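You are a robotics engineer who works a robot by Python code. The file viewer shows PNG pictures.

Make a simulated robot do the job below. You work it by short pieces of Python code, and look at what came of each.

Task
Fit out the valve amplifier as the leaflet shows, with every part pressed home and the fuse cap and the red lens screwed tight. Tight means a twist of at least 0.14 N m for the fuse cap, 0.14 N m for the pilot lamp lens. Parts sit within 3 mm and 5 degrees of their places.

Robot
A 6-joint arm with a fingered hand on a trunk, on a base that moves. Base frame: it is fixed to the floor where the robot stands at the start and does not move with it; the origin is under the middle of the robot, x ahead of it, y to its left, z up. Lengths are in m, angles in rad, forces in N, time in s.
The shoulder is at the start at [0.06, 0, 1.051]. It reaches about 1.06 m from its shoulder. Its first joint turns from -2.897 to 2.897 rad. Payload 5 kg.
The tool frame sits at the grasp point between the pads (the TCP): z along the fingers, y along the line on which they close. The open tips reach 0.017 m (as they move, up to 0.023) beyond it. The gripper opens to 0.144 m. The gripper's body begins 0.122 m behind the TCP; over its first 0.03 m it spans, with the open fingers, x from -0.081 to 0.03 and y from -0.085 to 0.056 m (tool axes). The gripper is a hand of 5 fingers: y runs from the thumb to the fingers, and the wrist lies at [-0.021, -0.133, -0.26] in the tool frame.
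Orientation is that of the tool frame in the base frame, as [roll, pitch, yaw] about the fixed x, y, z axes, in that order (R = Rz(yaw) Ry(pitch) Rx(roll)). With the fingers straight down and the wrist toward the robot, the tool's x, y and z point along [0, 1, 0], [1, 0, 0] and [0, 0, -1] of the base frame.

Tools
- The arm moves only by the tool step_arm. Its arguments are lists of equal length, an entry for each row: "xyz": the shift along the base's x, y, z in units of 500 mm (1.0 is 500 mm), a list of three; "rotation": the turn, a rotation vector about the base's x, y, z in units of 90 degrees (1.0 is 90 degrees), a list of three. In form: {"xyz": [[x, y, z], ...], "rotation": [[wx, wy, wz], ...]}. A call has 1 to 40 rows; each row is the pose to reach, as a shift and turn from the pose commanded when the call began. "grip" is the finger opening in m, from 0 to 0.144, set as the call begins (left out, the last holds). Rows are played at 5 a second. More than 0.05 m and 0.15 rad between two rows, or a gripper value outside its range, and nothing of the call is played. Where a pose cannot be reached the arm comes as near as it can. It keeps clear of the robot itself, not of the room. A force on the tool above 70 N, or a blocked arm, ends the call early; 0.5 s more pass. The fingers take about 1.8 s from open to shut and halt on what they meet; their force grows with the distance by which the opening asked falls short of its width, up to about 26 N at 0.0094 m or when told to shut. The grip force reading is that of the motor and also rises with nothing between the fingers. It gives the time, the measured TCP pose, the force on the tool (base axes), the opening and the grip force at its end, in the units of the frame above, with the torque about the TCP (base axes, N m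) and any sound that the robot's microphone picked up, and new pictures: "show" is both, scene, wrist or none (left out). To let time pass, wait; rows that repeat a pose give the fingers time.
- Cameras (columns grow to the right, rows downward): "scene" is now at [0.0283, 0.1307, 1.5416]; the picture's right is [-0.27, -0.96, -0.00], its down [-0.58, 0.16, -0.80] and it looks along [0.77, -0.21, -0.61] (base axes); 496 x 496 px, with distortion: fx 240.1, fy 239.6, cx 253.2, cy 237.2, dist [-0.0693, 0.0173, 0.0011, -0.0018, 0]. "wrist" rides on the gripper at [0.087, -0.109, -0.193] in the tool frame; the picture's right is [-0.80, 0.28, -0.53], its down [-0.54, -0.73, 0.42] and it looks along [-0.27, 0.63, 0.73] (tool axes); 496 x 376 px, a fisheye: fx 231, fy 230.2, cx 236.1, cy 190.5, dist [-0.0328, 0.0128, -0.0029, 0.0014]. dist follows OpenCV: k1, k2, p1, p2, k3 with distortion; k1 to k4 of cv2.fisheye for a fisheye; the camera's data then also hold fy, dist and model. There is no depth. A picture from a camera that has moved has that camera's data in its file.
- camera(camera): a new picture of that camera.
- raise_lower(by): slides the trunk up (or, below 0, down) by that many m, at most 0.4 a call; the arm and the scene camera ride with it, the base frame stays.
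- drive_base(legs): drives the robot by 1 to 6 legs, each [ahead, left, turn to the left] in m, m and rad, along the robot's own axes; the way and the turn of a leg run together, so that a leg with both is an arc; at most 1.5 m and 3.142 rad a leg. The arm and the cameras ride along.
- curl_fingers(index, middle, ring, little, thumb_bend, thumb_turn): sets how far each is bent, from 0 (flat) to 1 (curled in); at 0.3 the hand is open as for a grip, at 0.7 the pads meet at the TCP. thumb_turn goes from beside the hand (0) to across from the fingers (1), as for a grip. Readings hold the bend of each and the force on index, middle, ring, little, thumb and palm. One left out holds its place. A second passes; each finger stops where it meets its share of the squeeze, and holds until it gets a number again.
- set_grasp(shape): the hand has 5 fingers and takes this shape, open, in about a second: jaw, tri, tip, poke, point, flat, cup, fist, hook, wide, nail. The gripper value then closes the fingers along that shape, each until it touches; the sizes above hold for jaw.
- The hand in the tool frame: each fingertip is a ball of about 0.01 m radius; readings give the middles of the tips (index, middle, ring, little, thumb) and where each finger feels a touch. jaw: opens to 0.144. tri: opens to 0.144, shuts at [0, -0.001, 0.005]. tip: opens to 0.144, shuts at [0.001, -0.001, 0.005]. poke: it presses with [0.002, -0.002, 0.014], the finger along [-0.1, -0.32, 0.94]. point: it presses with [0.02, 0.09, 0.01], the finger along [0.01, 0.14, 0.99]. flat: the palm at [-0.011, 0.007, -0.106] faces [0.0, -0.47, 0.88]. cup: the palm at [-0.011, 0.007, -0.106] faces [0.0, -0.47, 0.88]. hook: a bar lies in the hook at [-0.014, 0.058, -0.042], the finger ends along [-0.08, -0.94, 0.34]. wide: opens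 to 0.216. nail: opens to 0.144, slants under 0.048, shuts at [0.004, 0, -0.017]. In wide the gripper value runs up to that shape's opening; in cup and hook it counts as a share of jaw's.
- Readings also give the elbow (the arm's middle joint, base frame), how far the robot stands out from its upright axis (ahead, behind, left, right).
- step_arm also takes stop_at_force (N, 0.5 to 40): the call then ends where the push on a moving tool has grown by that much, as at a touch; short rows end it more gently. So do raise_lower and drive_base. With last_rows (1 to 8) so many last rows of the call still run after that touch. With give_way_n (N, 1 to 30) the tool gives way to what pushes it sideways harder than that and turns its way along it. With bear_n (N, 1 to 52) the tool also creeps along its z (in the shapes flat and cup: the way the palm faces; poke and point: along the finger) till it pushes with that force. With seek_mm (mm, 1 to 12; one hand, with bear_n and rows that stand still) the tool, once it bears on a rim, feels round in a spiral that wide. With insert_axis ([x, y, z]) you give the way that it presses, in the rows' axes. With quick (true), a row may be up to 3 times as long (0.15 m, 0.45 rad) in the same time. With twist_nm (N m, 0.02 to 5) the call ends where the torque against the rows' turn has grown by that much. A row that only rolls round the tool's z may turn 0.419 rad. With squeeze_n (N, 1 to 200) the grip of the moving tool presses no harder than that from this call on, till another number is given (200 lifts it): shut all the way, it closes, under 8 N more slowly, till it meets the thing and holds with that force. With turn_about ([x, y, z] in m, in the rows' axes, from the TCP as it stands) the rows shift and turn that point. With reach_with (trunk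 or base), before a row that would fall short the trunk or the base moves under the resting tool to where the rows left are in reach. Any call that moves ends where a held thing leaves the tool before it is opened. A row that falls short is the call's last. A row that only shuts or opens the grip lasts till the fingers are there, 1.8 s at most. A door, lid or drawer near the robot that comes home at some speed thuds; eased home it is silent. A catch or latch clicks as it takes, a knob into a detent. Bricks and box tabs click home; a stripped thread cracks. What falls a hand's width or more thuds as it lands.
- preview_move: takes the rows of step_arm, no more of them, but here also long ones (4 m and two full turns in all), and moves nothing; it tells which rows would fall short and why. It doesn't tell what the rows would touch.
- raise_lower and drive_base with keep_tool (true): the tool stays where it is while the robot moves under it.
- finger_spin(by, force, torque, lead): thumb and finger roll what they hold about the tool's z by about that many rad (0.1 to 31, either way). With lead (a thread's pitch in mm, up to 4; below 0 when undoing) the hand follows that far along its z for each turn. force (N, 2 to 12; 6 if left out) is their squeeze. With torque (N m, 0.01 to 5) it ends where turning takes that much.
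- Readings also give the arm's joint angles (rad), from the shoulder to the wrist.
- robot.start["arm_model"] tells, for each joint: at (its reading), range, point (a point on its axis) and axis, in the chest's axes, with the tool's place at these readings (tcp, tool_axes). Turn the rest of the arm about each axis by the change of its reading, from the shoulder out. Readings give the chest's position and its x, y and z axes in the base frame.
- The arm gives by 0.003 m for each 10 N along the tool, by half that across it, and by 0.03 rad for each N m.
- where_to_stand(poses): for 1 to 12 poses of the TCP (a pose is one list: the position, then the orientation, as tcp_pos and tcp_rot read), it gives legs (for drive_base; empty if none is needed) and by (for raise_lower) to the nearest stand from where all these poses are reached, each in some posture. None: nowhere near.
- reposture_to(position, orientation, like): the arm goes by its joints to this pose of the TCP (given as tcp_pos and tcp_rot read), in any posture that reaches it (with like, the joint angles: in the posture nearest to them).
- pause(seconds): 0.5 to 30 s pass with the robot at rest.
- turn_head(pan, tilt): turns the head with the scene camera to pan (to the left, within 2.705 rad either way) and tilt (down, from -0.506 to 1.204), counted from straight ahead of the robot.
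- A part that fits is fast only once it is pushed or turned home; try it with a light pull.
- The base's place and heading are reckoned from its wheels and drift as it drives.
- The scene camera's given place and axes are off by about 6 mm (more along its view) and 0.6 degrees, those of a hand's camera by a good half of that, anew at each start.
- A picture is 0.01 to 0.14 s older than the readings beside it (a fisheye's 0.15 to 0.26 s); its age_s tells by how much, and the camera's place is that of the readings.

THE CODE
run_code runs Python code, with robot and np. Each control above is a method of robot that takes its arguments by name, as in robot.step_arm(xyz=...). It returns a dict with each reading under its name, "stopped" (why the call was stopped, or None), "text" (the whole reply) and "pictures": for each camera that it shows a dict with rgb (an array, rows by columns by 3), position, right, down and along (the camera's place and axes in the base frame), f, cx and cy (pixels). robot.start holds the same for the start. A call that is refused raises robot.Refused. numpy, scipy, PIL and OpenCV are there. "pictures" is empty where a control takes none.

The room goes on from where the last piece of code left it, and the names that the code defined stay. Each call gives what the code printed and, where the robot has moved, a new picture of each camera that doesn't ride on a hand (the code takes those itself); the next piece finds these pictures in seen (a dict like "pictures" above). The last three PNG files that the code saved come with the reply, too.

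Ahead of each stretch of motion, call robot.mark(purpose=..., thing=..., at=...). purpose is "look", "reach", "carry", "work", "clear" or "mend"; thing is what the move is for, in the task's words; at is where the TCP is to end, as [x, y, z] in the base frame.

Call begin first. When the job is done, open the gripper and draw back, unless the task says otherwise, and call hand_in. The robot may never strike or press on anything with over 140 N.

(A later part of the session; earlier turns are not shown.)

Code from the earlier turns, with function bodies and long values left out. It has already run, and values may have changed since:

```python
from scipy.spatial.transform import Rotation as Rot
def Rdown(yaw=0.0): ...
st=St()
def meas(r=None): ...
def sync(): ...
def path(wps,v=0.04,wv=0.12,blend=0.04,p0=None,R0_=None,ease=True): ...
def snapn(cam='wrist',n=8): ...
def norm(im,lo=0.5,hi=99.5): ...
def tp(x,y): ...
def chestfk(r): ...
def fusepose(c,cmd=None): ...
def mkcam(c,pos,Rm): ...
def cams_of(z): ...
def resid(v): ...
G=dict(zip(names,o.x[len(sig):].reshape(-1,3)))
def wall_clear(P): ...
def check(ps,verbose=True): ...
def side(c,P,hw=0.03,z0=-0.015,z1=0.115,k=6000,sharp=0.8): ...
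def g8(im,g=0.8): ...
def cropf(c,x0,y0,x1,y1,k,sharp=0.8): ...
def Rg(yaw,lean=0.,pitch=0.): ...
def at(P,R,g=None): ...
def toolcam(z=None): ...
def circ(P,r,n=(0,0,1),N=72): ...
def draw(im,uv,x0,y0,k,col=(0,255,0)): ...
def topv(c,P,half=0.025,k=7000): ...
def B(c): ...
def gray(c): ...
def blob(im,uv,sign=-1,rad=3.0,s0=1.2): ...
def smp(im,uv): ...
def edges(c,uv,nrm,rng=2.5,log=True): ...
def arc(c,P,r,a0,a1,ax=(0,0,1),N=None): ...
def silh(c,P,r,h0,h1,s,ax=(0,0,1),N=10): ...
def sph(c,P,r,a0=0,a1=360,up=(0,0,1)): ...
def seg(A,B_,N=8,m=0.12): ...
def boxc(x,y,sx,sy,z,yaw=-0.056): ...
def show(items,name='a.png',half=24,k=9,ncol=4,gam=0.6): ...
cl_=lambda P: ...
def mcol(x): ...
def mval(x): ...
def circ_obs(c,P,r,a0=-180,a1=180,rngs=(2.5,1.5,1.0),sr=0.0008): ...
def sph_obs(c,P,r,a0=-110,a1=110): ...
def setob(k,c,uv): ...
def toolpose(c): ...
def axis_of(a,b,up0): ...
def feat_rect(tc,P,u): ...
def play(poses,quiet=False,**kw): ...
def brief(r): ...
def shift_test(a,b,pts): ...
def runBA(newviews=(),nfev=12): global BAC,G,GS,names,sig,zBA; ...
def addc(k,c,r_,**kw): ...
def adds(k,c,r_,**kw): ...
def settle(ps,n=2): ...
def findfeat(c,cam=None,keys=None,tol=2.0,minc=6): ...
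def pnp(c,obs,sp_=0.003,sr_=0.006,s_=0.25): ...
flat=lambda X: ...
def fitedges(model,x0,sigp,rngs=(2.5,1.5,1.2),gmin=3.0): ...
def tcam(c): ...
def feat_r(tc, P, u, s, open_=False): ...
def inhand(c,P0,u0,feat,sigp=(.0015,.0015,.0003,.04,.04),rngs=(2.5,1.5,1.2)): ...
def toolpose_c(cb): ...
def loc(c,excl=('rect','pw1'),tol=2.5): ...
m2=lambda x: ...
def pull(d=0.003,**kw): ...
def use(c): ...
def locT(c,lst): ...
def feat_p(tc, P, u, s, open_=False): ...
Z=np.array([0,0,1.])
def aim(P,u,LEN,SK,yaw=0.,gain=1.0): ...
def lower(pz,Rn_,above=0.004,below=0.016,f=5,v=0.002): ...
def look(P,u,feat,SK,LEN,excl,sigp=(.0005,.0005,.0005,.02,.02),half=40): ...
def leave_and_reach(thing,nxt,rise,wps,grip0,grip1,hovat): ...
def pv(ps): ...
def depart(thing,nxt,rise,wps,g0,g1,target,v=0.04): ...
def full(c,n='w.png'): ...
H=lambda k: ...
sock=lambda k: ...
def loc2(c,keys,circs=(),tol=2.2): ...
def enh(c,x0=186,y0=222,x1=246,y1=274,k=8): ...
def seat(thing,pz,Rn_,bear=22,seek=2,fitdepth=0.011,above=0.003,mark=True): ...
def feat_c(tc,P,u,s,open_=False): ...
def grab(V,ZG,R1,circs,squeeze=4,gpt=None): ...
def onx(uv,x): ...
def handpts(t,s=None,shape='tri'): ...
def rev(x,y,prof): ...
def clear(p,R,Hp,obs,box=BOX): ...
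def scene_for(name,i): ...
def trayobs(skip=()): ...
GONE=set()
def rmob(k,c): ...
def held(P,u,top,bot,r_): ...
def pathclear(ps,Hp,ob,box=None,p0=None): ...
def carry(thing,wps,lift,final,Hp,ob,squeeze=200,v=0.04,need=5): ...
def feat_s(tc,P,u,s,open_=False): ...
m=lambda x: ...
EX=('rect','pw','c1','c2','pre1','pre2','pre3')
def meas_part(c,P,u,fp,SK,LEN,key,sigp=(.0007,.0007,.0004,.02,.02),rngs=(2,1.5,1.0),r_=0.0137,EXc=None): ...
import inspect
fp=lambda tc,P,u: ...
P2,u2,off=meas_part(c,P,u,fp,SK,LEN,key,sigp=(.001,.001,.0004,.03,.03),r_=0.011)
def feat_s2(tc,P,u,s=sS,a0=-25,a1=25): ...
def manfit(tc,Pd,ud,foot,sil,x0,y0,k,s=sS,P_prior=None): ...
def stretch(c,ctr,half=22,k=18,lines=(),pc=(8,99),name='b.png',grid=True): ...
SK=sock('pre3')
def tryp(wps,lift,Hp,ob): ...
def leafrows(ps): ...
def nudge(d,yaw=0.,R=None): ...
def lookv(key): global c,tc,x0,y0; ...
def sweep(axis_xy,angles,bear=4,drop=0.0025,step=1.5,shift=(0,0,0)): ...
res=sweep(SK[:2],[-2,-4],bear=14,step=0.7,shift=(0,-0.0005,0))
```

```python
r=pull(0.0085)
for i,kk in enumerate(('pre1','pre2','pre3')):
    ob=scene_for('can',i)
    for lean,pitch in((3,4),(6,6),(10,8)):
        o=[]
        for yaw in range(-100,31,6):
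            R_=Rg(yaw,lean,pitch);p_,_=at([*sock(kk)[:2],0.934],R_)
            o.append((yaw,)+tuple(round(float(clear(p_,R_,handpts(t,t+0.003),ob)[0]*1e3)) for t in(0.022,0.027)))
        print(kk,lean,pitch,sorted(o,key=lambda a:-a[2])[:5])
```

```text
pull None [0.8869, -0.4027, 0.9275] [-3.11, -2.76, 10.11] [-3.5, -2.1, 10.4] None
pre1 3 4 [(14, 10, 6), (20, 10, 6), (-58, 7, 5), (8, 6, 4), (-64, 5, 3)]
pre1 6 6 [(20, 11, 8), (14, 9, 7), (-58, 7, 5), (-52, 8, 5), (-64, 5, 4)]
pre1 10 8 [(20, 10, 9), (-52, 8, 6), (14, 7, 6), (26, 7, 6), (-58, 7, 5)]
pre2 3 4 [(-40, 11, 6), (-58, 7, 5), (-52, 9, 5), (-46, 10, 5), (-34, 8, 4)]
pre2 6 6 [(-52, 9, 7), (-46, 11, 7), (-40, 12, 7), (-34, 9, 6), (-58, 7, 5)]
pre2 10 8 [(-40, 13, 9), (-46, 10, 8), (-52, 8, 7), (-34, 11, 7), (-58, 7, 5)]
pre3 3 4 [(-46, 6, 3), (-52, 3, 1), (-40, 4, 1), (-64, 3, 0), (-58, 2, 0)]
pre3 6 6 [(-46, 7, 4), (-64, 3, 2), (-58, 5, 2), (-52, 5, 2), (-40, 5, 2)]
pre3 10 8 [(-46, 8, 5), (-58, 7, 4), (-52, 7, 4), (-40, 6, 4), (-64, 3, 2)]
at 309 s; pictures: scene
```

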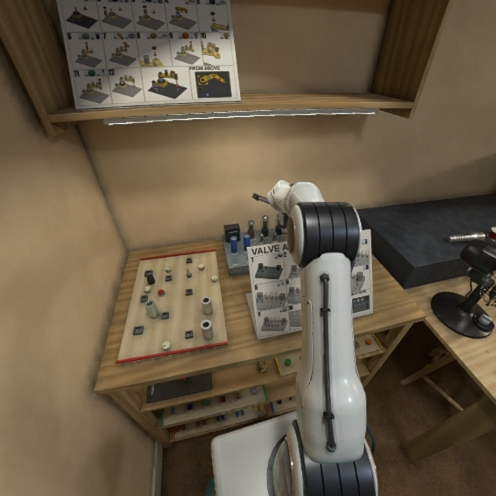

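```python
r=pull(0.008)
print(r['force'],r['mean force'])
if r['mean force'][2]>-2: r=pull(0.002)
```

```text
pull None [0.8868, -0.4019, 0.9281] [-0.07, -2.48, -2.04] [1.1, -1.7, -3.6] None
[1.1, -1.7, -3.6] [-0.07, -2.48, -2.04]
at 310 s; pictures: scene
```

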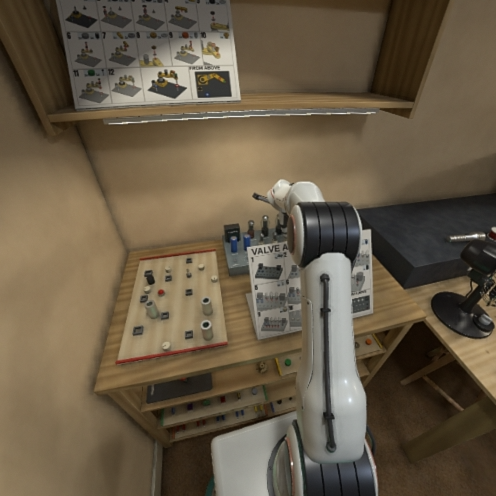

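```python
sync()
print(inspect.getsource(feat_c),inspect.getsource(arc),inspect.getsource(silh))
V=G['canB'].copy();R1=Rg(-50,4,5);hv=at([V[0],V[1],0.925],R1)
wps=[(np.array((0.835,-0.33,0.99)),Rg(-50,4,5)),(np.array((0.76,-0.10,0.975)),R1),(hv[0]+[0.015,-0.005,0.025],R1),hv]
ps=settle(path([(st.p+[0,0,0.05],st.R)]+wps,v=0.04,blend=0.022),2)
ob=scene_for('valve',2);ob.update(trayobs())
pc=pathclear(ps,handpts(0.021,0.024),ob);print(pc,clear(*at([V[0],V[1],0.888],R1),handpts(0.036,0.037),trayobs(('canB',)),{}),check([at([V[0],V[1],0.888],R1)]))
assert pc[0]>2
r=depart('small valve','shield can',0.05,wps,0.023,0.052,at([V[0],V[1],0.888],R1)[0])
c=snapn();full(c)
```

```text
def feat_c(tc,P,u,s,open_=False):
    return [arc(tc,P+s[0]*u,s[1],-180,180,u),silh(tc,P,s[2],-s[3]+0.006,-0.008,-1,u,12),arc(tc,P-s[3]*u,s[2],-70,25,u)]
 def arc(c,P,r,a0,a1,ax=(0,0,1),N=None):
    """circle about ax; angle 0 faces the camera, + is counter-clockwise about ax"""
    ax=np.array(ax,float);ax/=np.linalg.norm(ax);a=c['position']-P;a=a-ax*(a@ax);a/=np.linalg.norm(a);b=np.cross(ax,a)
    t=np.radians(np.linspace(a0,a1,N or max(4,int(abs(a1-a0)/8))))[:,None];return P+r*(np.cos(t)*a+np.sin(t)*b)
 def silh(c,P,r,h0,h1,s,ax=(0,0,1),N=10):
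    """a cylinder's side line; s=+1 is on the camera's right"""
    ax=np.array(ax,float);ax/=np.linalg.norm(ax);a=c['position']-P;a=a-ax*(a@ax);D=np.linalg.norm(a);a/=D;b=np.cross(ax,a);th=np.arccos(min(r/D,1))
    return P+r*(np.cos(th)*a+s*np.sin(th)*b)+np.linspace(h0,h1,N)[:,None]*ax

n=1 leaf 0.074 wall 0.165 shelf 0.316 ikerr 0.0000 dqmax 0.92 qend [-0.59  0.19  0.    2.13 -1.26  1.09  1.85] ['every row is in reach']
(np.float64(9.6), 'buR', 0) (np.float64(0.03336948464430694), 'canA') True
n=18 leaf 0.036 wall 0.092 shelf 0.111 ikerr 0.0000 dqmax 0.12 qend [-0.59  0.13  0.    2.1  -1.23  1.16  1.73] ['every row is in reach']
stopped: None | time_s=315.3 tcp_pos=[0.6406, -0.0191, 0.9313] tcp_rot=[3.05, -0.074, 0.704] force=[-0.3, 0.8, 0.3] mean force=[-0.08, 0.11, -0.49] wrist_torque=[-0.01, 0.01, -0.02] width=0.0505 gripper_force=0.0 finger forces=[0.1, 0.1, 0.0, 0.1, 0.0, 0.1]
at 315 s; pictures: scene, w.png
```

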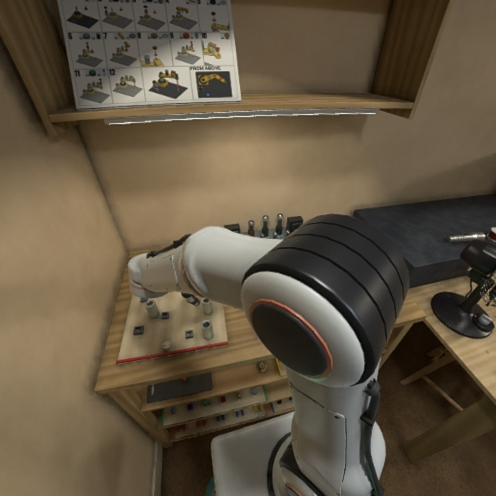

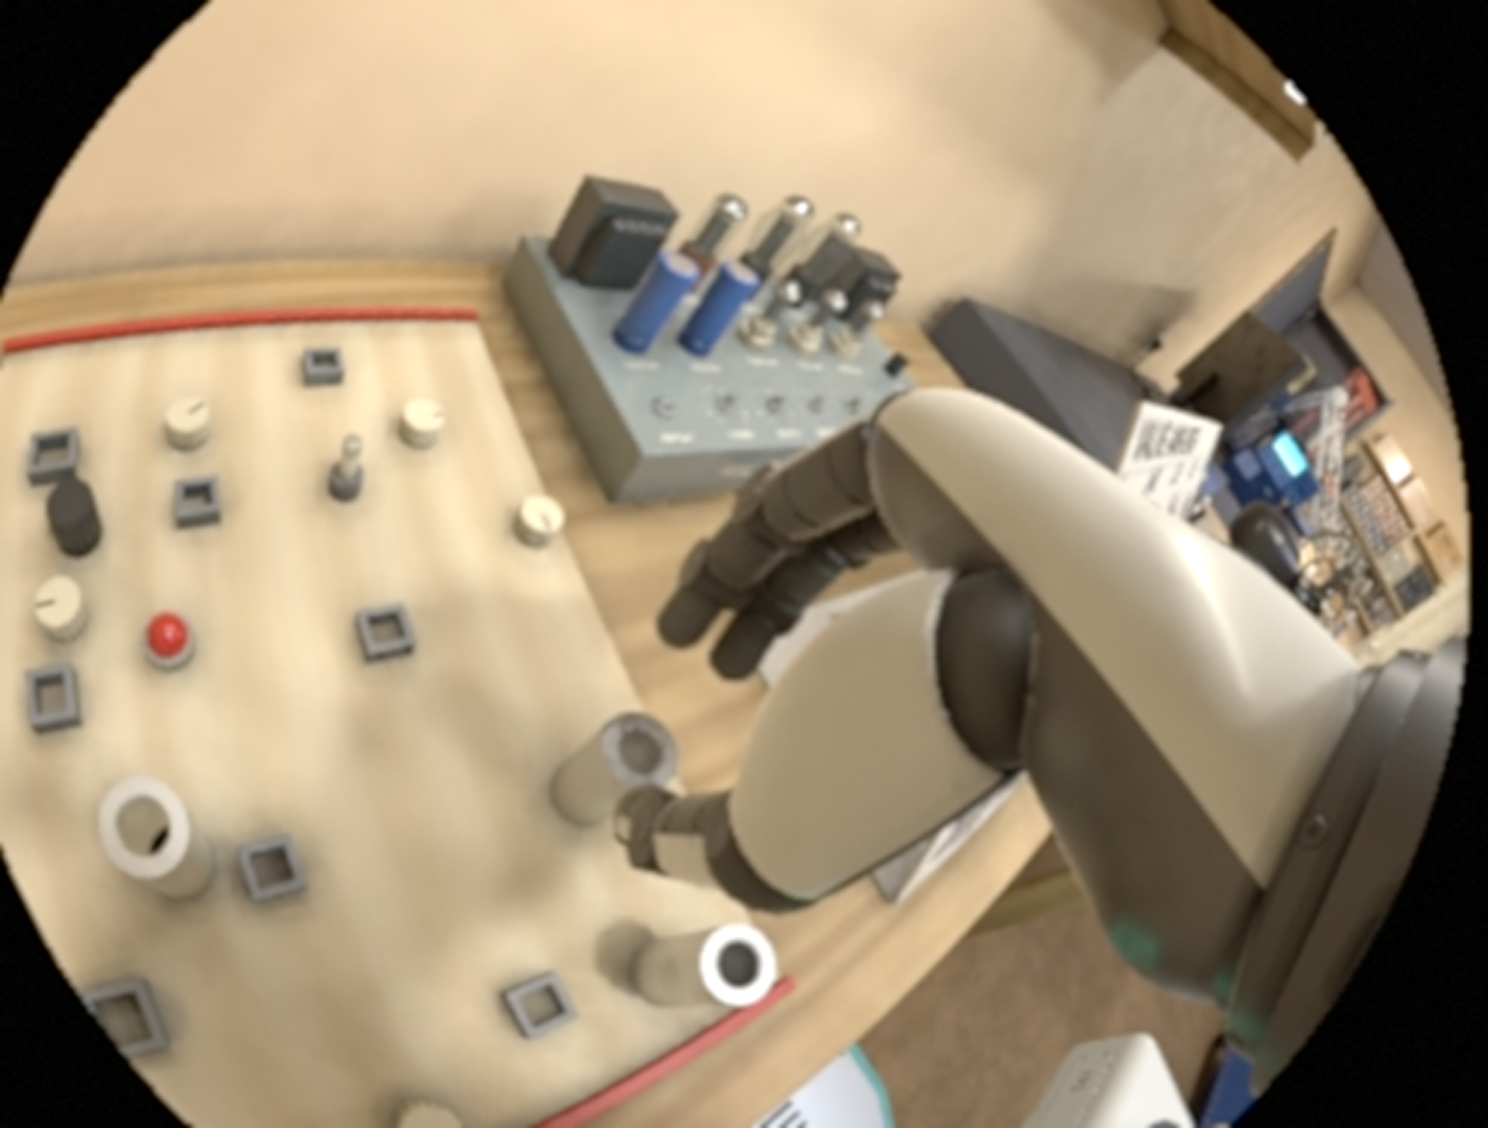

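```python
items=[];cT2=c
for k_,r_ in(('canA',.0162),('canB',.0162),('canC2',.0162),('knB',.0117),('knC',.0117),('knD',.0117),('knE',.0117),('fcapT',.0125)): print(k_,round(addc(k_,c,r_),5))
old={k:G[k].copy() for k in G}
runBA([c])
for k in('knB','knC','knD','knE','canA','canB','canC2','fcapT','fuseT','fuse','lensR'): print(k,G[k],((G[k]-old[k])*1e3).round(1))
show(items,half=24,k=7,ncol=4)
cb=B(c)
show([(cb,G['fuse']+[0,0,0.012],[G['fuseT'][None],circ(G['fuse'],0.01)]),(cb,G['lensR']+[0,0,0.008],[circ(G['lensR'],0.012)]),(cb,G['fcapT']-[0,0,0.012],[]),(cb,G['canB']-[0,0,0.03],[circ(G['canB'],0.0162),circ(G['canB'],0.0095),arc(cb,np.r_[G['canB'][:2],0.829],0.0162,-90,40)])],half=26,k=8,name='b.png')
```

```text
canA 0.01633
canB 0.01604
canC2 0.01598
knB 0.01195
knC 0.01195
knD 0.01188
knE 0.01165
fcapT 0.01269
hand-eye [-0.0031  0.0038 -0.0006  0.0071 -0.0045  0.0052] +- [0.0003 0.0003 0.0014 0.001  0.0009 0.0009] rms 0.9
knB [ 0.7823 -0.0626  0.8454] [ 0.   0.2 -0.2]
knC [ 0.8604 -0.0189  0.8451] [-0.1  0.1 -0.3]
knD [0.7901 0.1901 0.8464] [-0.2  0.2 -0.4]
knE [0.8829 0.1141 0.8461] [ 0.   0.3 -0.9]
canA [ 0.5517 -0.0103  0.8948] [-0.2  0.2 -0.2]
canB [ 0.6426 -0.0203  0.8943] [-0.1  0.2 -0.2]
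canC2 [0.675  0.1608 0.8945] [-0.3  0.2 -0.4]
fcapT [0.8327 0.1793 0.8566] [-0.2  0.2 -0.3]
fuseT [0.8304 0.0334 0.8618] [-0.1  0.2 -0.3]
fuse [0.83   0.0338 0.8362] [-0.1  0.2 -0.4]
lensR [0.7647 0.1392 0.834 ] [-0.2  0.2 -0.4]
at 315 s; pictures: a.png, b.png
```

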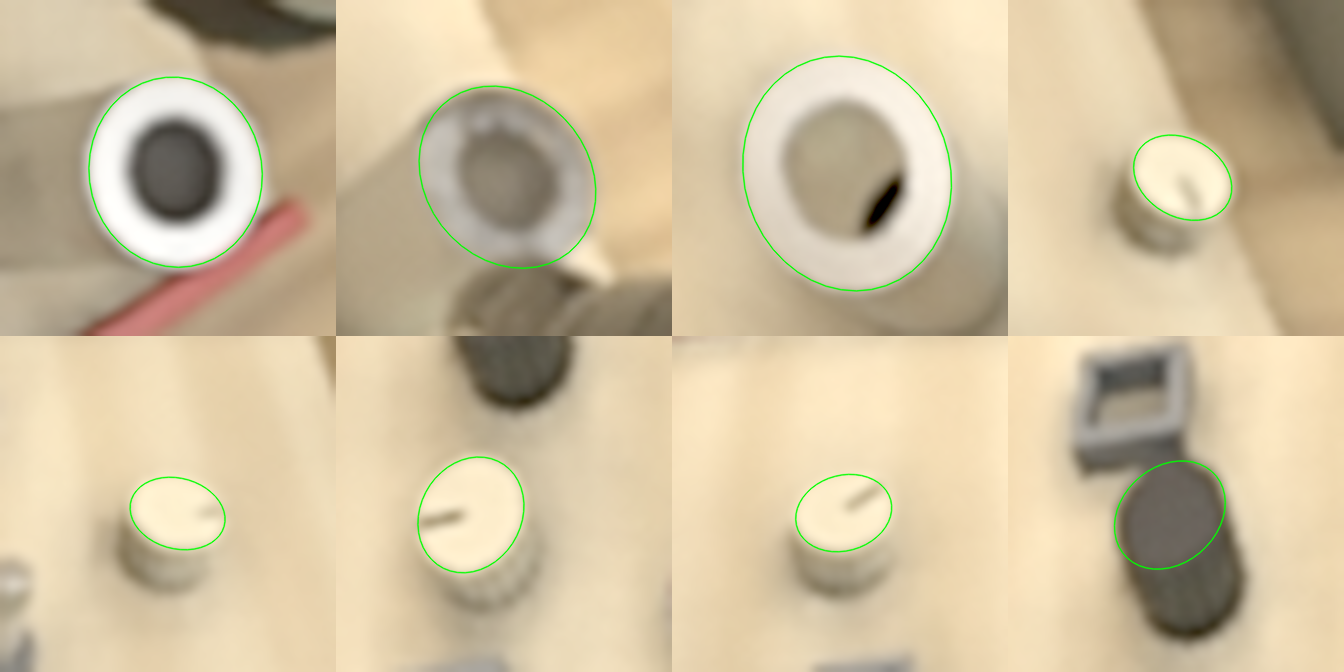

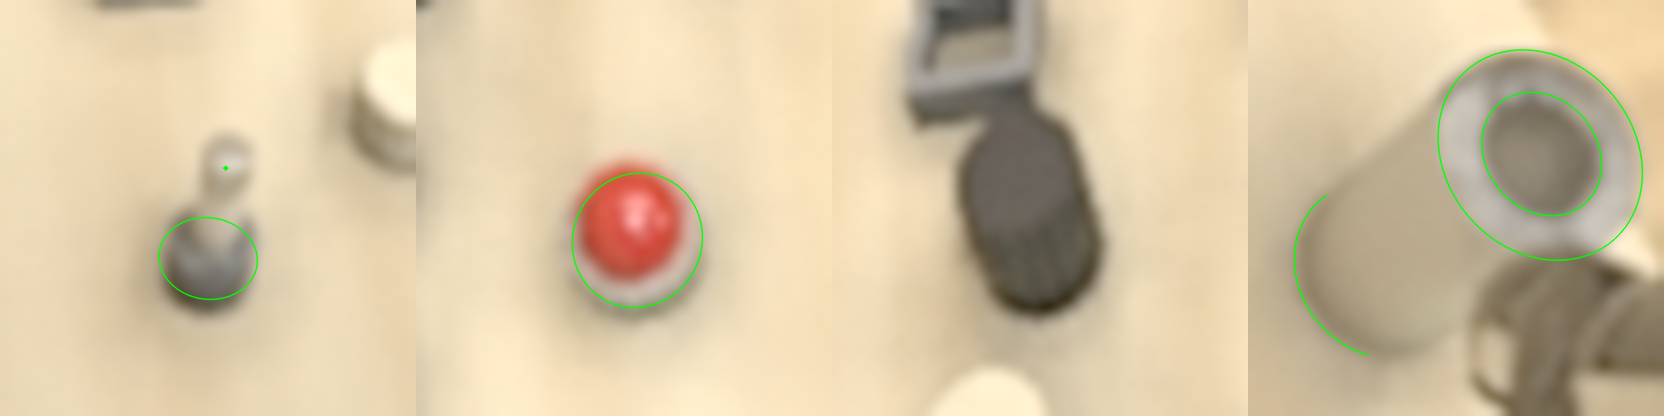

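```python
use(c);V=G['canB'].copy();ZG=0.8875
sK=[0.007,0.0162,0.0585,0.0093]
def feat_k(tc,P,u,s=sK):
    return [arc(tc,P+s[0]*u,s[1],-180,180,u),arc(tc,P+s[0]*u,s[3],-180,180,u),silh(tc,P,s[1],-s[2]+0.005,-0.004,-1,u,14),arc(tc,P-s[2]*u,s[1],-80,20,u)]
assert check([at([V[0],V[1],ZG],R1)],False)
robot.mark(purpose='reach',thing='shield can',at=list(map(float,at([V[0],V[1],ZG],R1)[0])))
a,b,P0,u0=grab(V,ZG,R1,[('knB',0.0119),('canC2',0.016),('knD',0.0118),('knC',0.0119),('canA',0.0163)])
P,u,e,it=inhand(b,P0,u0,feat_k,sigp=(.001,.001,.0005,.02,.02));print(P,u,e)
pa,Ra=toolpose(a);Pa=Ra.T@(np.array([V[0],V[1],ZG])-pa)
show([(tcam(a),Pa+[0,0,0.015],feat_k(tcam(a),Pa,Ra.T@Z)),it,(tcam(b),P+[0,0,0.015],[])],half=36,k=7,ncol=3)
```

```text
stopped: None | time_s=319.2 tcp_pos=[0.6409, -0.0216, 0.8942] tcp_rot=[3.058, -0.066, 0.704] force=[1.3, -0.5, 0.4] mean force=[0.27, -0.23, 0.12] wrist_torque=[0.01, 0.01, 0.01] width=0.0266 gripper_force=4.0 finger forces=[1.9, 1.6, 0.0, 0.0, 3.6, 0.0]
    touch : [[0.0094, 0.0155, 0.0052], [-0.008, 0.0141, 0.0049], None, None, [0.0008, -0.0157, 0.0052]]
[[0.0131, 0.0223, 0.0061], [-0.0121, 0.0223, 0.0056], [-0.0354, -0.0088, -0.0871], [-0.0511, -0.0101, -0.0952], [-0.0004, -0.0248, 0.0038]]
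locT [0.28 0.14 0.22 0.17 0.09] [-0.      0.0004  0.0003  0.0017  0.0014 -0.0011]
locT [0.36 0.22 0.15 0.23 0.04] [ 0.0007  0.0004 -0.0012  0.0021  0.0016 -0.0011]
between [ 0.0004 -0.0005 -0.0001]
P0 [0.0015 0.0004 0.0048] [ 0.0662  0.0802 -0.9946]
[0.0016 0.0004 0.0041] [ 0.0592  0.0713 -0.9957] [0.0001 0.0002 0.0003 0.0029 0.0022]
at 319 s; pictures: scene, a.png
```

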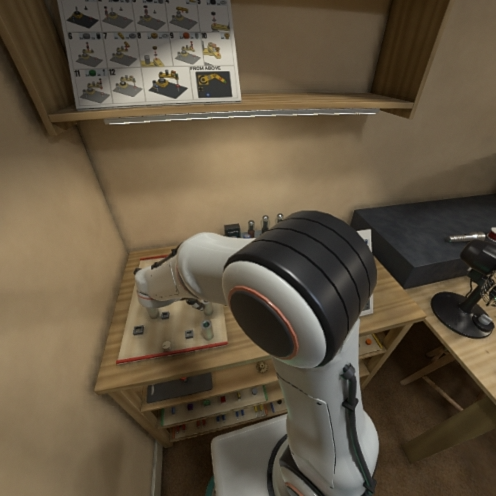

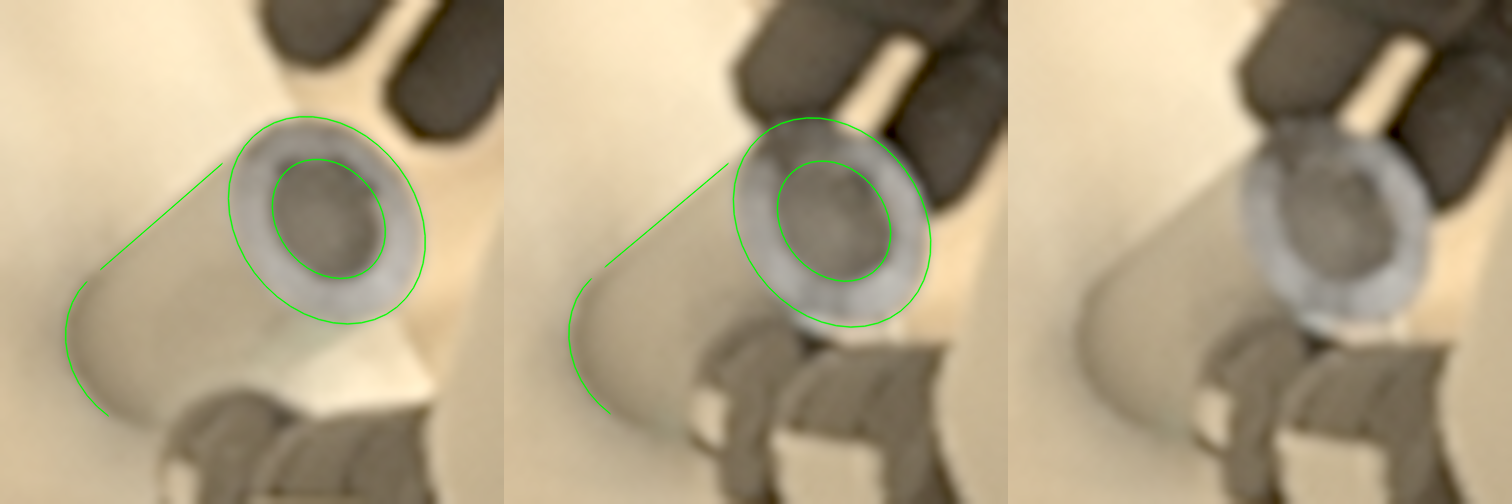

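```python
ta=tcam(a);ua=Ra.T@Z
m=lambda x:[(ta,q) for q in feat_k(ta,Pa+[x[0],x[1],0],ua,[0.007,x[2],0.0585,x[3]])[:3]]
x,e=fitedges(m,[0,0,0.016,0.0092],[.001,.001,.001,.001]);print(x,e)
sK[1]=round(float(x[2]),4);sK[3]=round(float(x[3]),4)
P,u,e,it=inhand(b,P0,u0,lambda tc,P,u:feat_k(tc,P,u)[:3],sigp=(.001,.001,.0003,.005,.005));print(P,u)
use(b);key='pre1';SK=sock(key);LENK=0.0585
Rf=Rg(-54,3.5,4.5)
top=np.r_[SK[:2],0.939]
pz=top-Rf@(P-LENK*u)
GONE.add('canB') if isinstance(GONE,set) else GONE.append('canB')
ob=scene_for('can',0);ob.update(trayobs())
Hp=np.r_[handpts(0.022,0.025),held(P,u,0.007,0.0585-0.014,0.0162)]
wps=[(np.array((0.72,-0.06,1.0)),R1),(np.array((0.83,-0.24,1.03)),Rf),(pz+[-0.015,0.0,0.022],Rf),(pz+[0,0,0.007],Rf)]
r=carry('shield can',wps,0.03,pz-[0,0,0.065],Hp,ob)
c=snapn(n=12);loc(c,EX);use(c)
P2,u2,e,it=inhand(c,P,u,feat_k,sigp=(.001,.001,.0005,.03,.03));print(P2,u2,e)
print('off',((top-(st.p+st.R@(P2-LENK*u2)))*1e3).round(1),st.R@u2)
show([it,(tcam(c),P+[0,0,0.015],[])],half=42,k=8);full(c)
```

```text
[ 0.0004 -0.      0.0161  0.0097] [0.0001 0.0001 0.     0.0001]
[0.0016 0.0007 0.0045] [ 0.06    0.0725 -0.9956]
clearance (np.float64(34.5), 'c2', 13)
n=18 leaf 0.039 wall 0.096 shelf 0.071 ikerr 0.0000 dqmax 0.10 qend [ 0.03  0.53  0.    1.32 -0.98  1.03  1.01] ['every row is in reach']
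stopped: None | time_s=323.8 tcp_pos=[0.8898, -0.287, 1.0098] tcp_rot=[3.055, -0.063, 0.622] force=[1.2, 0.2, 0.6] mean force=[0.29, -0.1, -0.05] wrist_torque=[0.01, 0.02, -0.01] width=0.0234 gripper_force=25.2 finger forces=[14.5, 11.7, 0.0, 0.0, 23.9, 0.0]
    touch : [[0.009, 0.0142, 0.0055], [-0.0081, 0.0141, 0.005], None, None, [0.0007, -0.015, 0.0052]]
[[0.0131, 0.0223, 0.0061], [-0.0132, 0.0199, 0.0051], [-0.0355, -0.0075, -0.0918], [-0.0529, -0.0073, -0.0995], [0.0001, -0.0229, 0.004]]
loc 37 res 0.14 [-0.     -0.0004 -0.0007 -0.0001 -0.0001 -0.0018]
[0.0017 0.001  0.0046] [ 0.079   0.0487 -0.9957] [0.0001 0.0002 0.0004 0.003  0.0022]
off [-0.2  2.  -7.3] [-0.0092  0.039   0.9992]
at 324 s; pictures: scene, a.png, w.png
```

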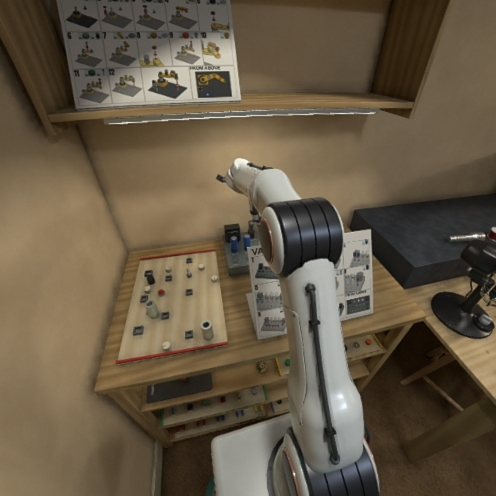

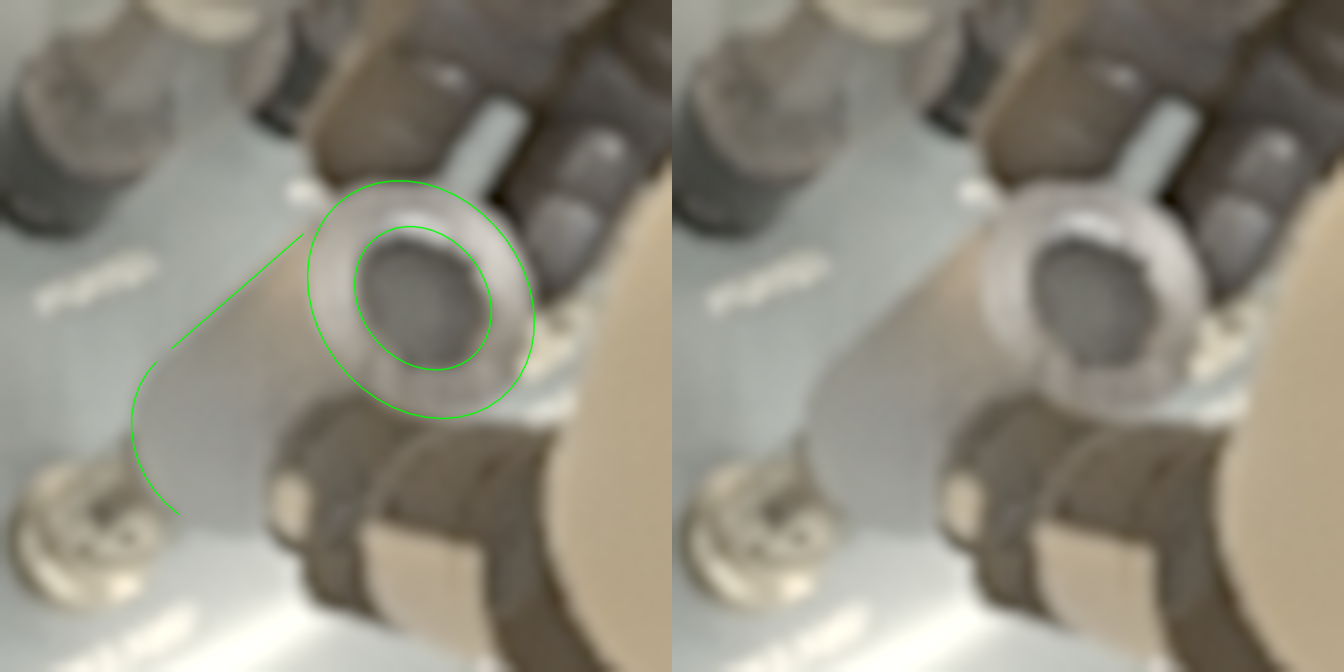

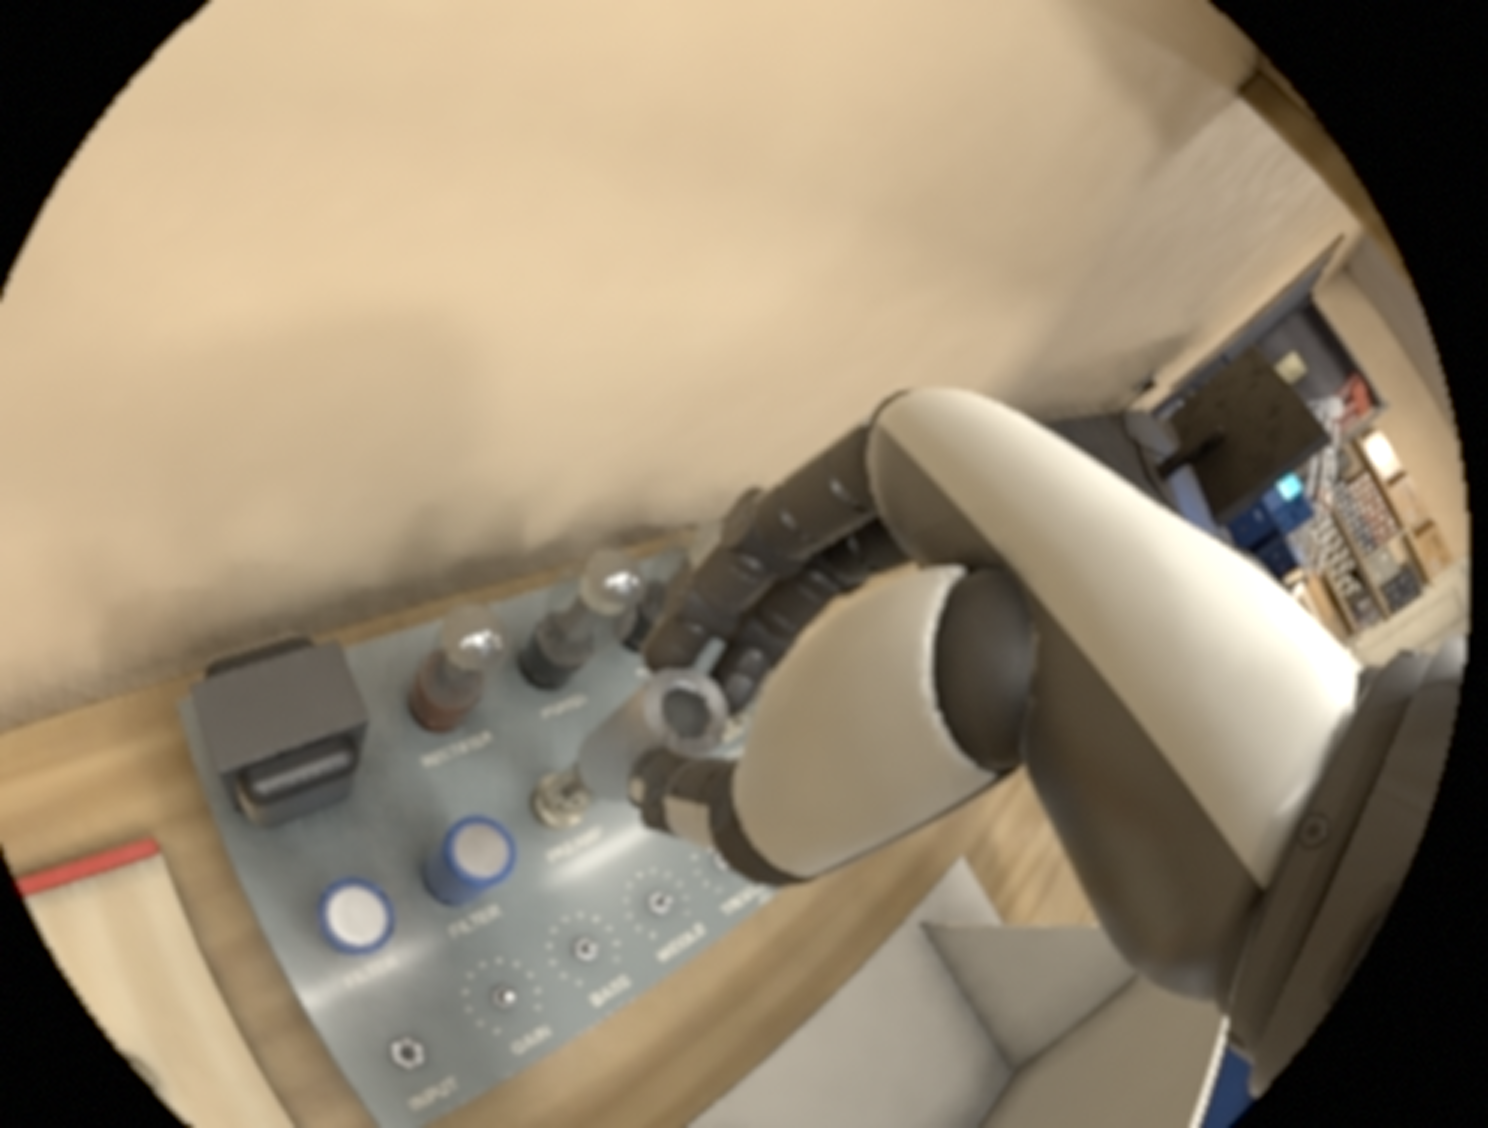

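```python
P,u=P2,u2
pz,Rn_=aim(P,u,LENK,SK,gain=0.9);print(pz,clear(pz-[0,0,0.012],Rn_,handpts(0.022,0.023),ob))
robot.mark(purpose='carry',thing='shield can',at=list(map(float,pz-[0,0,0.011])))
ps=settle(path([(pz+[0,0,0.054],Rn_),(pz+[0,0,0.003],Rn_)],v=0.005,wv=0.03,blend=0.003,ease=False),2)
r=play(ps,stop_at_force=3)
def lookk(sig=(.0007,.0007,.0004,.015,.015),ff=None):
    global c,P2,u2,off
    c=snapn(n=12);loc(c,EX);use(c)
    P2,u2,e,it=inhand(c,P,u,ff or feat_k,sigp=sig,rngs=(2,1.5,1.0));print(P2,u2,meas()[0],st.p)
    off=SK-(st.p+st.R@(P2-LENK*u2));print('off',(off*1e3).round(1),st.R@u2)
    show([it,(B(c),st.p+st.R@(P+[0,0,0.015]),[arc(B(c),SK,0.0137,-120,90),arc(B(c),SK-[0,0,0.0118],0.0137,-120,90)]),(tcam(c),P+[0,0,0.015],[])],half=40,k=7,ncol=3)
lookk()
```

```text
[ 0.8902 -0.2866  0.9481] (np.float64(0.005003179143947243), 'pre2')
stopped: None | time_s=326.7 tcp_pos=[0.8907, -0.2867, 0.952] tcp_rot=[3.088, -0.077, 0.623] force=[-0.4, -0.3, -0.5] mean force=[-0.24, 0.2, -0.07] wrist_torque=[0.01, 0.0, -0.01] width=0.0234 gripper_force=26.0 finger forces=[14.6, 11.7, 0.0, 0.0, 23.9, 0.0]
    touch : [[0.0091, 0.0148, 0.0049], [-0.008, 0.0143, 0.0049], None, None, [0.0004, -0.0145, 0.0052]]
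loc 30 res 0.12 [ 0.0001 -0.0001 -0.0007 -0.0001 -0.0002 -0.0011]
[0.0016 0.001  0.0047] [ 0.0706  0.0487 -0.9963] [ 0.8907 -0.2867  0.952 ] [ 0.8904 -0.287   0.9514]
off [-0.5  0.3 -3.2] [-0.0072  0.0004  1.    ]
at 327 s; pictures: scene, a.png
```

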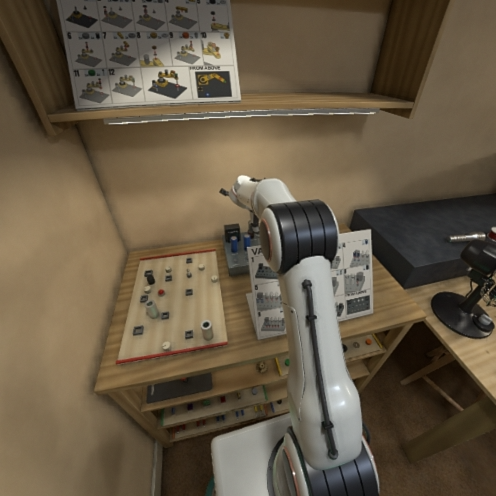

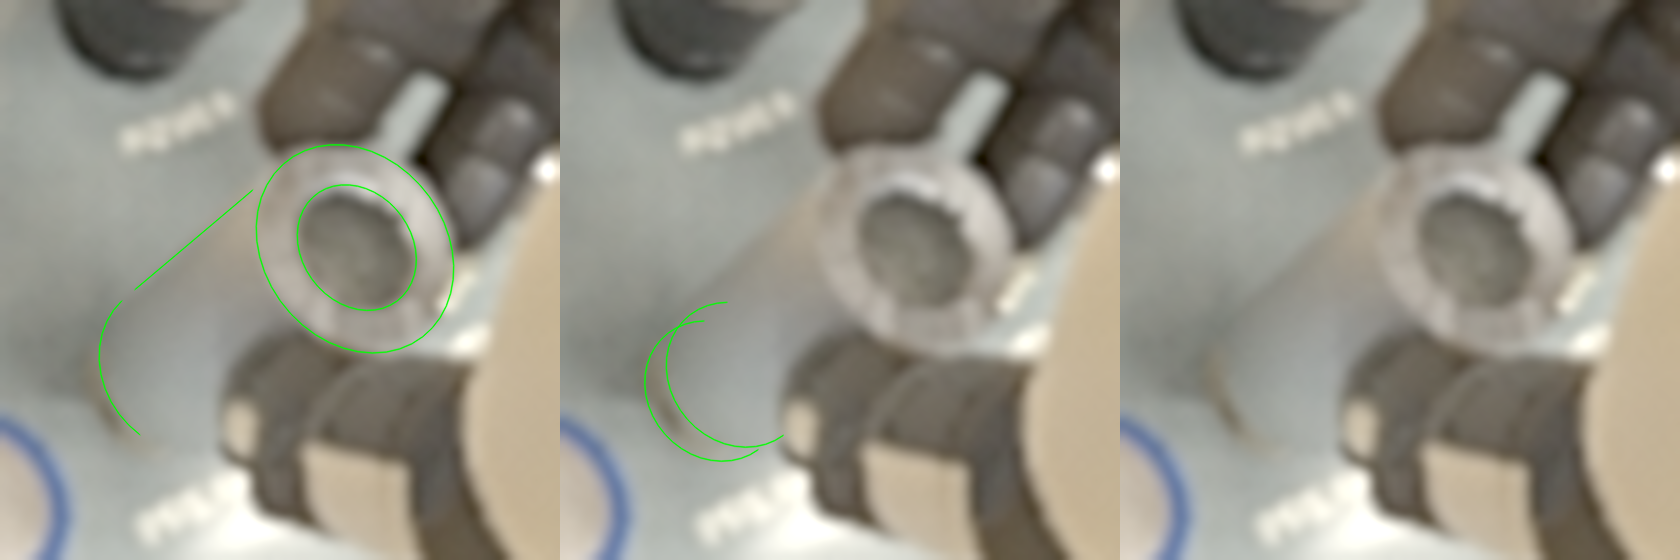

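```python
P,u=P2,u2
pz=st.p+off;Rn_=st.R.copy()
r=seat('shield can',pz,Rn_,above=0.0015,seek=2,fitdepth=0.011)
lookk()
```

```text
stopped: stopped in row 12: the force on the tool changed by as much as was asked; the commanded pose now lies on the row's line, as far along as the tool got | time_s=329.7 tcp_pos=[0.8906, -0.2871, 0.9358] tcp_rot=[3.092, -0.072, 0.622] force=[0.5, -1.2, 0.5] wrist_torque=[-0.04, -0.03, 0.01] width=0.0221 gripper_force=26.0 finger forces=[14.8, 13.5, 0.1, 0.0, 23.3, 0.0]
    touch : [[0.0093, 0.0155, 0.0047], [-0.0075, 0.0151, 0.0049], None, None, [0.0009, -0.0152, 0.005]]
    heard : snap
depth mm 12.4 side [ 0.7 -0.4]
stopped: None | time_s=346.4 tcp_pos=[0.8892, -0.2882, 0.9351] tcp_rot=[3.093, -0.074, 0.627] force=[0.7, 0.4, 3.6] mean force=[-0.32, -0.85, 4.93] wrist_torque=[0.01, -0.08, 0.16] width=0.0225 gripper_force=26.2 finger forces=[17.2, 11.8, 0.0, 0.1, 25.1, 0.1]
    touch : [[0.0088, 0.0156, 0.0051], [-0.0076, 0.0141, 0.0049], None, None, [0.0005, -0.0159, 0.0036]]
    the tool went since the first touch : [-0.0006, -0.0004, -0.0003]
took 16.7 depth 13.1 turn [0.1 0.3 0.3]
loc 28 res 0.13 [ 0.0006  0.0002  0.     -0.0001 -0.0005 -0.0005]
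[0.0017 0.0013 0.0049] [ 0.0999  0.0208 -0.9948] [ 0.8892 -0.2882  0.9351] [ 0.8901 -0.2876  0.9353]
off [ 0.2  3.4 13.1] [0.0057 0.0389 0.9992]
at 346 s; pictures: scene, a.png
```

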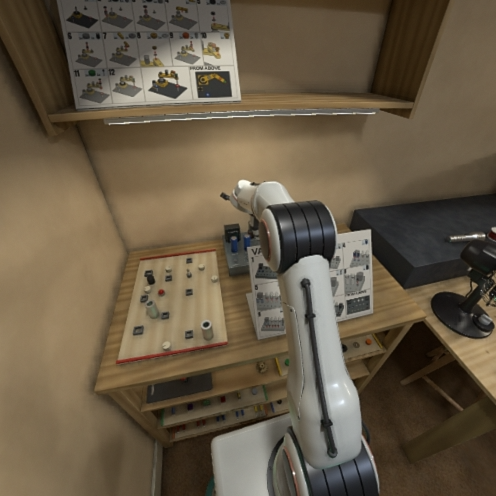

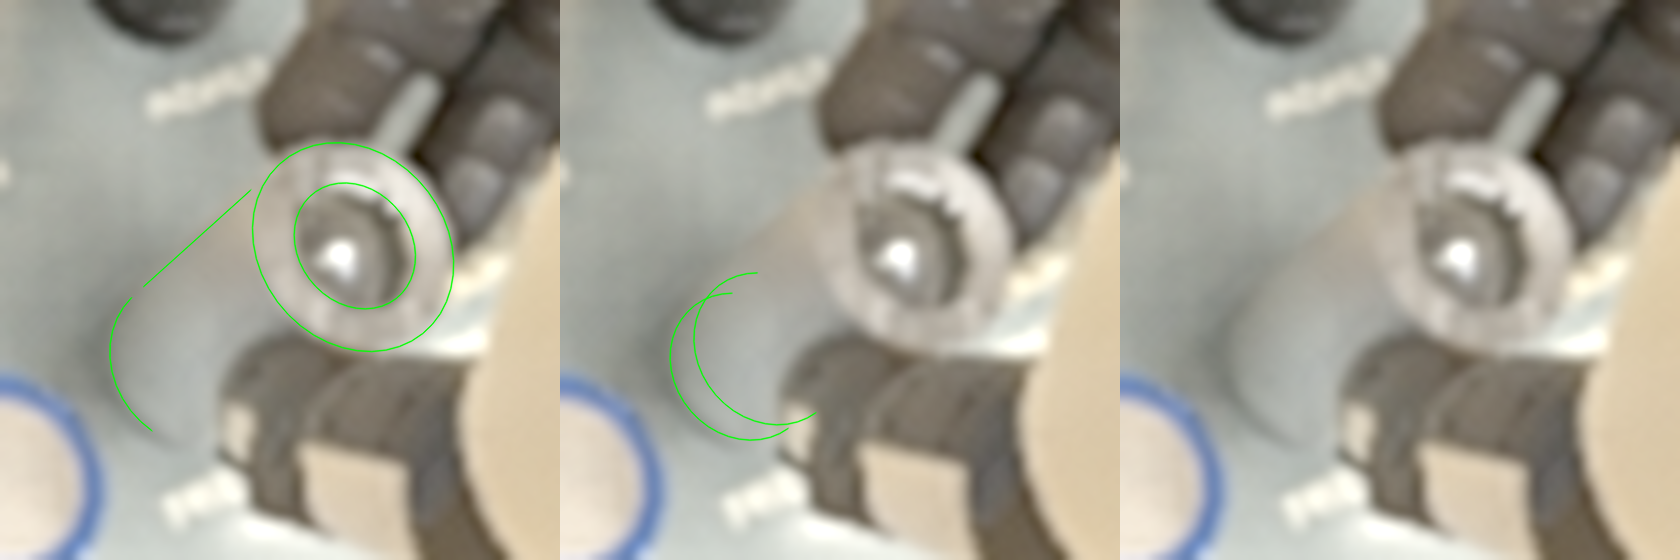

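```python
def seat(thing,pz,Rn_,bear=22,seek=2,fitdepth=0.011,above=0.003,mark=True,f=3):
    if mark: robot.mark(purpose='work',thing=thing,at=list(map(float,pz-[0,0,fitdepth])))
    r=lower(pz,Rn_,above=above,below=fitdepth+0.005,f=f,v=0.0015);t0=r['time_s'];sync()
    if r.get('heard'): return r
    if pz[2]-st.p[2]>0.003: r=play([(st.p,st.R)]*4,bear_n=bear,insert_axis=[0,0,-1])
    else: r=play([(st.p,st.R)]*3,bear_n=bear,seek_mm=seek,insert_axis=[0,0,-1])
    print('took',round(r['time_s']-t0,1),'depth',round((pz[2]-meas()[0][2])*1e3,1),'turn',Rot.from_matrix(meas()[1]@Rn_.T).as_rotvec(degrees=True).round(1))
    sync();return r
sync();r=pull(0.004)
```

```text
pull None [0.8891, -0.2884, 0.9353] [1.39, 2.14, -0.57] [2.5, 2.8, -1.8] None
at 347 s; pictures: scene
```

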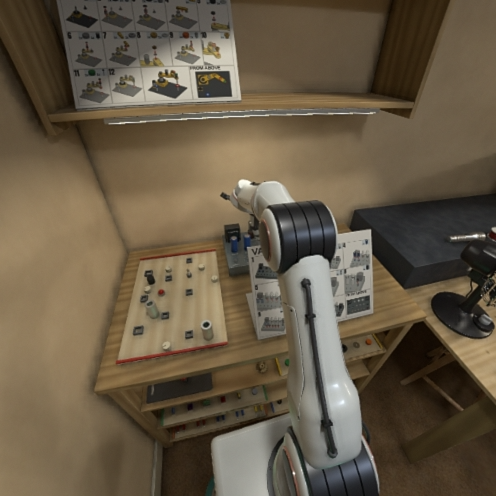

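```python
r=pull(0.0015)
assert r['mean force'][2]<-1.5 and r['tcp_pos'][2]<0.9375
def gonext(thing,nxt,rise,wps,g0,g1,target,ob,t=0.026,need=2,shape='tri'):
    ps=settle(path([(st.p+[0,0,rise],st.R)]+wps,v=0.04,blend=0.022),2)
    pc=pathclear(ps,handpts(t,t+0.001,shape),ob);print('clear',pc);assert pc[0]>need
    return depart(thing,nxt,rise,wps,g0,g1,target)
sync()
V=G['canA'].copy();R1=Rg(-43,4,5);hv=at([V[0],V[1],0.92],R1);tg=at([V[0],V[1],ZG],R1);assert check([tg],False)
wps=[(np.array((0.83,-0.235,0.985)),Rg(-52,4,5)),(np.array((0.72,-0.04,0.975)),Rg(-47,4,5)),(hv[0]+[0.02,0,0.025],R1),hv]
ob=scene_for('can',0);ob.update(trayobs())
r=gonext('shield can','shield can',0.04,wps,0.035,0.052,tg[0],ob,t=0.0275)
c=snapn();full(c)
CK=[('knB',0.0119),('canC2',0.016),('knD',0.0118),('knC',0.0119),('knA',0.0118)]
items=[];print([round(addc(k_,c,r_),5) for k_,r_ in CK+[('canA',0.0161)]]);show(items,half=24,k=6,ncol=6)
```

```text
pull None [0.889, -0.2883, 0.9356] [2.49, 1.62, -4.53] [2.8, 1.4, -5.1] None
clear (np.float64(4.5), 'pre2', 0)
n=18 leaf 0.039 wall 0.097 shelf 0.113 ikerr 0.0000 dqmax 0.12 qend [-0.74 -0.08  0.    2.36 -1.24  1.15  1.8 ] ['every row is in reach']
stopped: None | time_s=355.6 tcp_pos=[0.5533, -0.0107, 0.9275] tcp_rot=[3.049, -0.07, 0.816] force=[0.4, 0.5, 0.0] mean force=[-0.08, 0.09, 0.05] wrist_torque=[0.04, -0.03, 0.02] width=0.0492 gripper_force=0.0 finger forces=[0.0, 0.0, 0.0, 0.0, 0.1, 0.0]
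[np.float64(0.01235), np.float64(0.01614), np.float64(0.01202), np.float64(0.01193), np.float64(0.01202), np.float64(0.01604)]
at 356 s; pictures: scene, w.png, a.png
```

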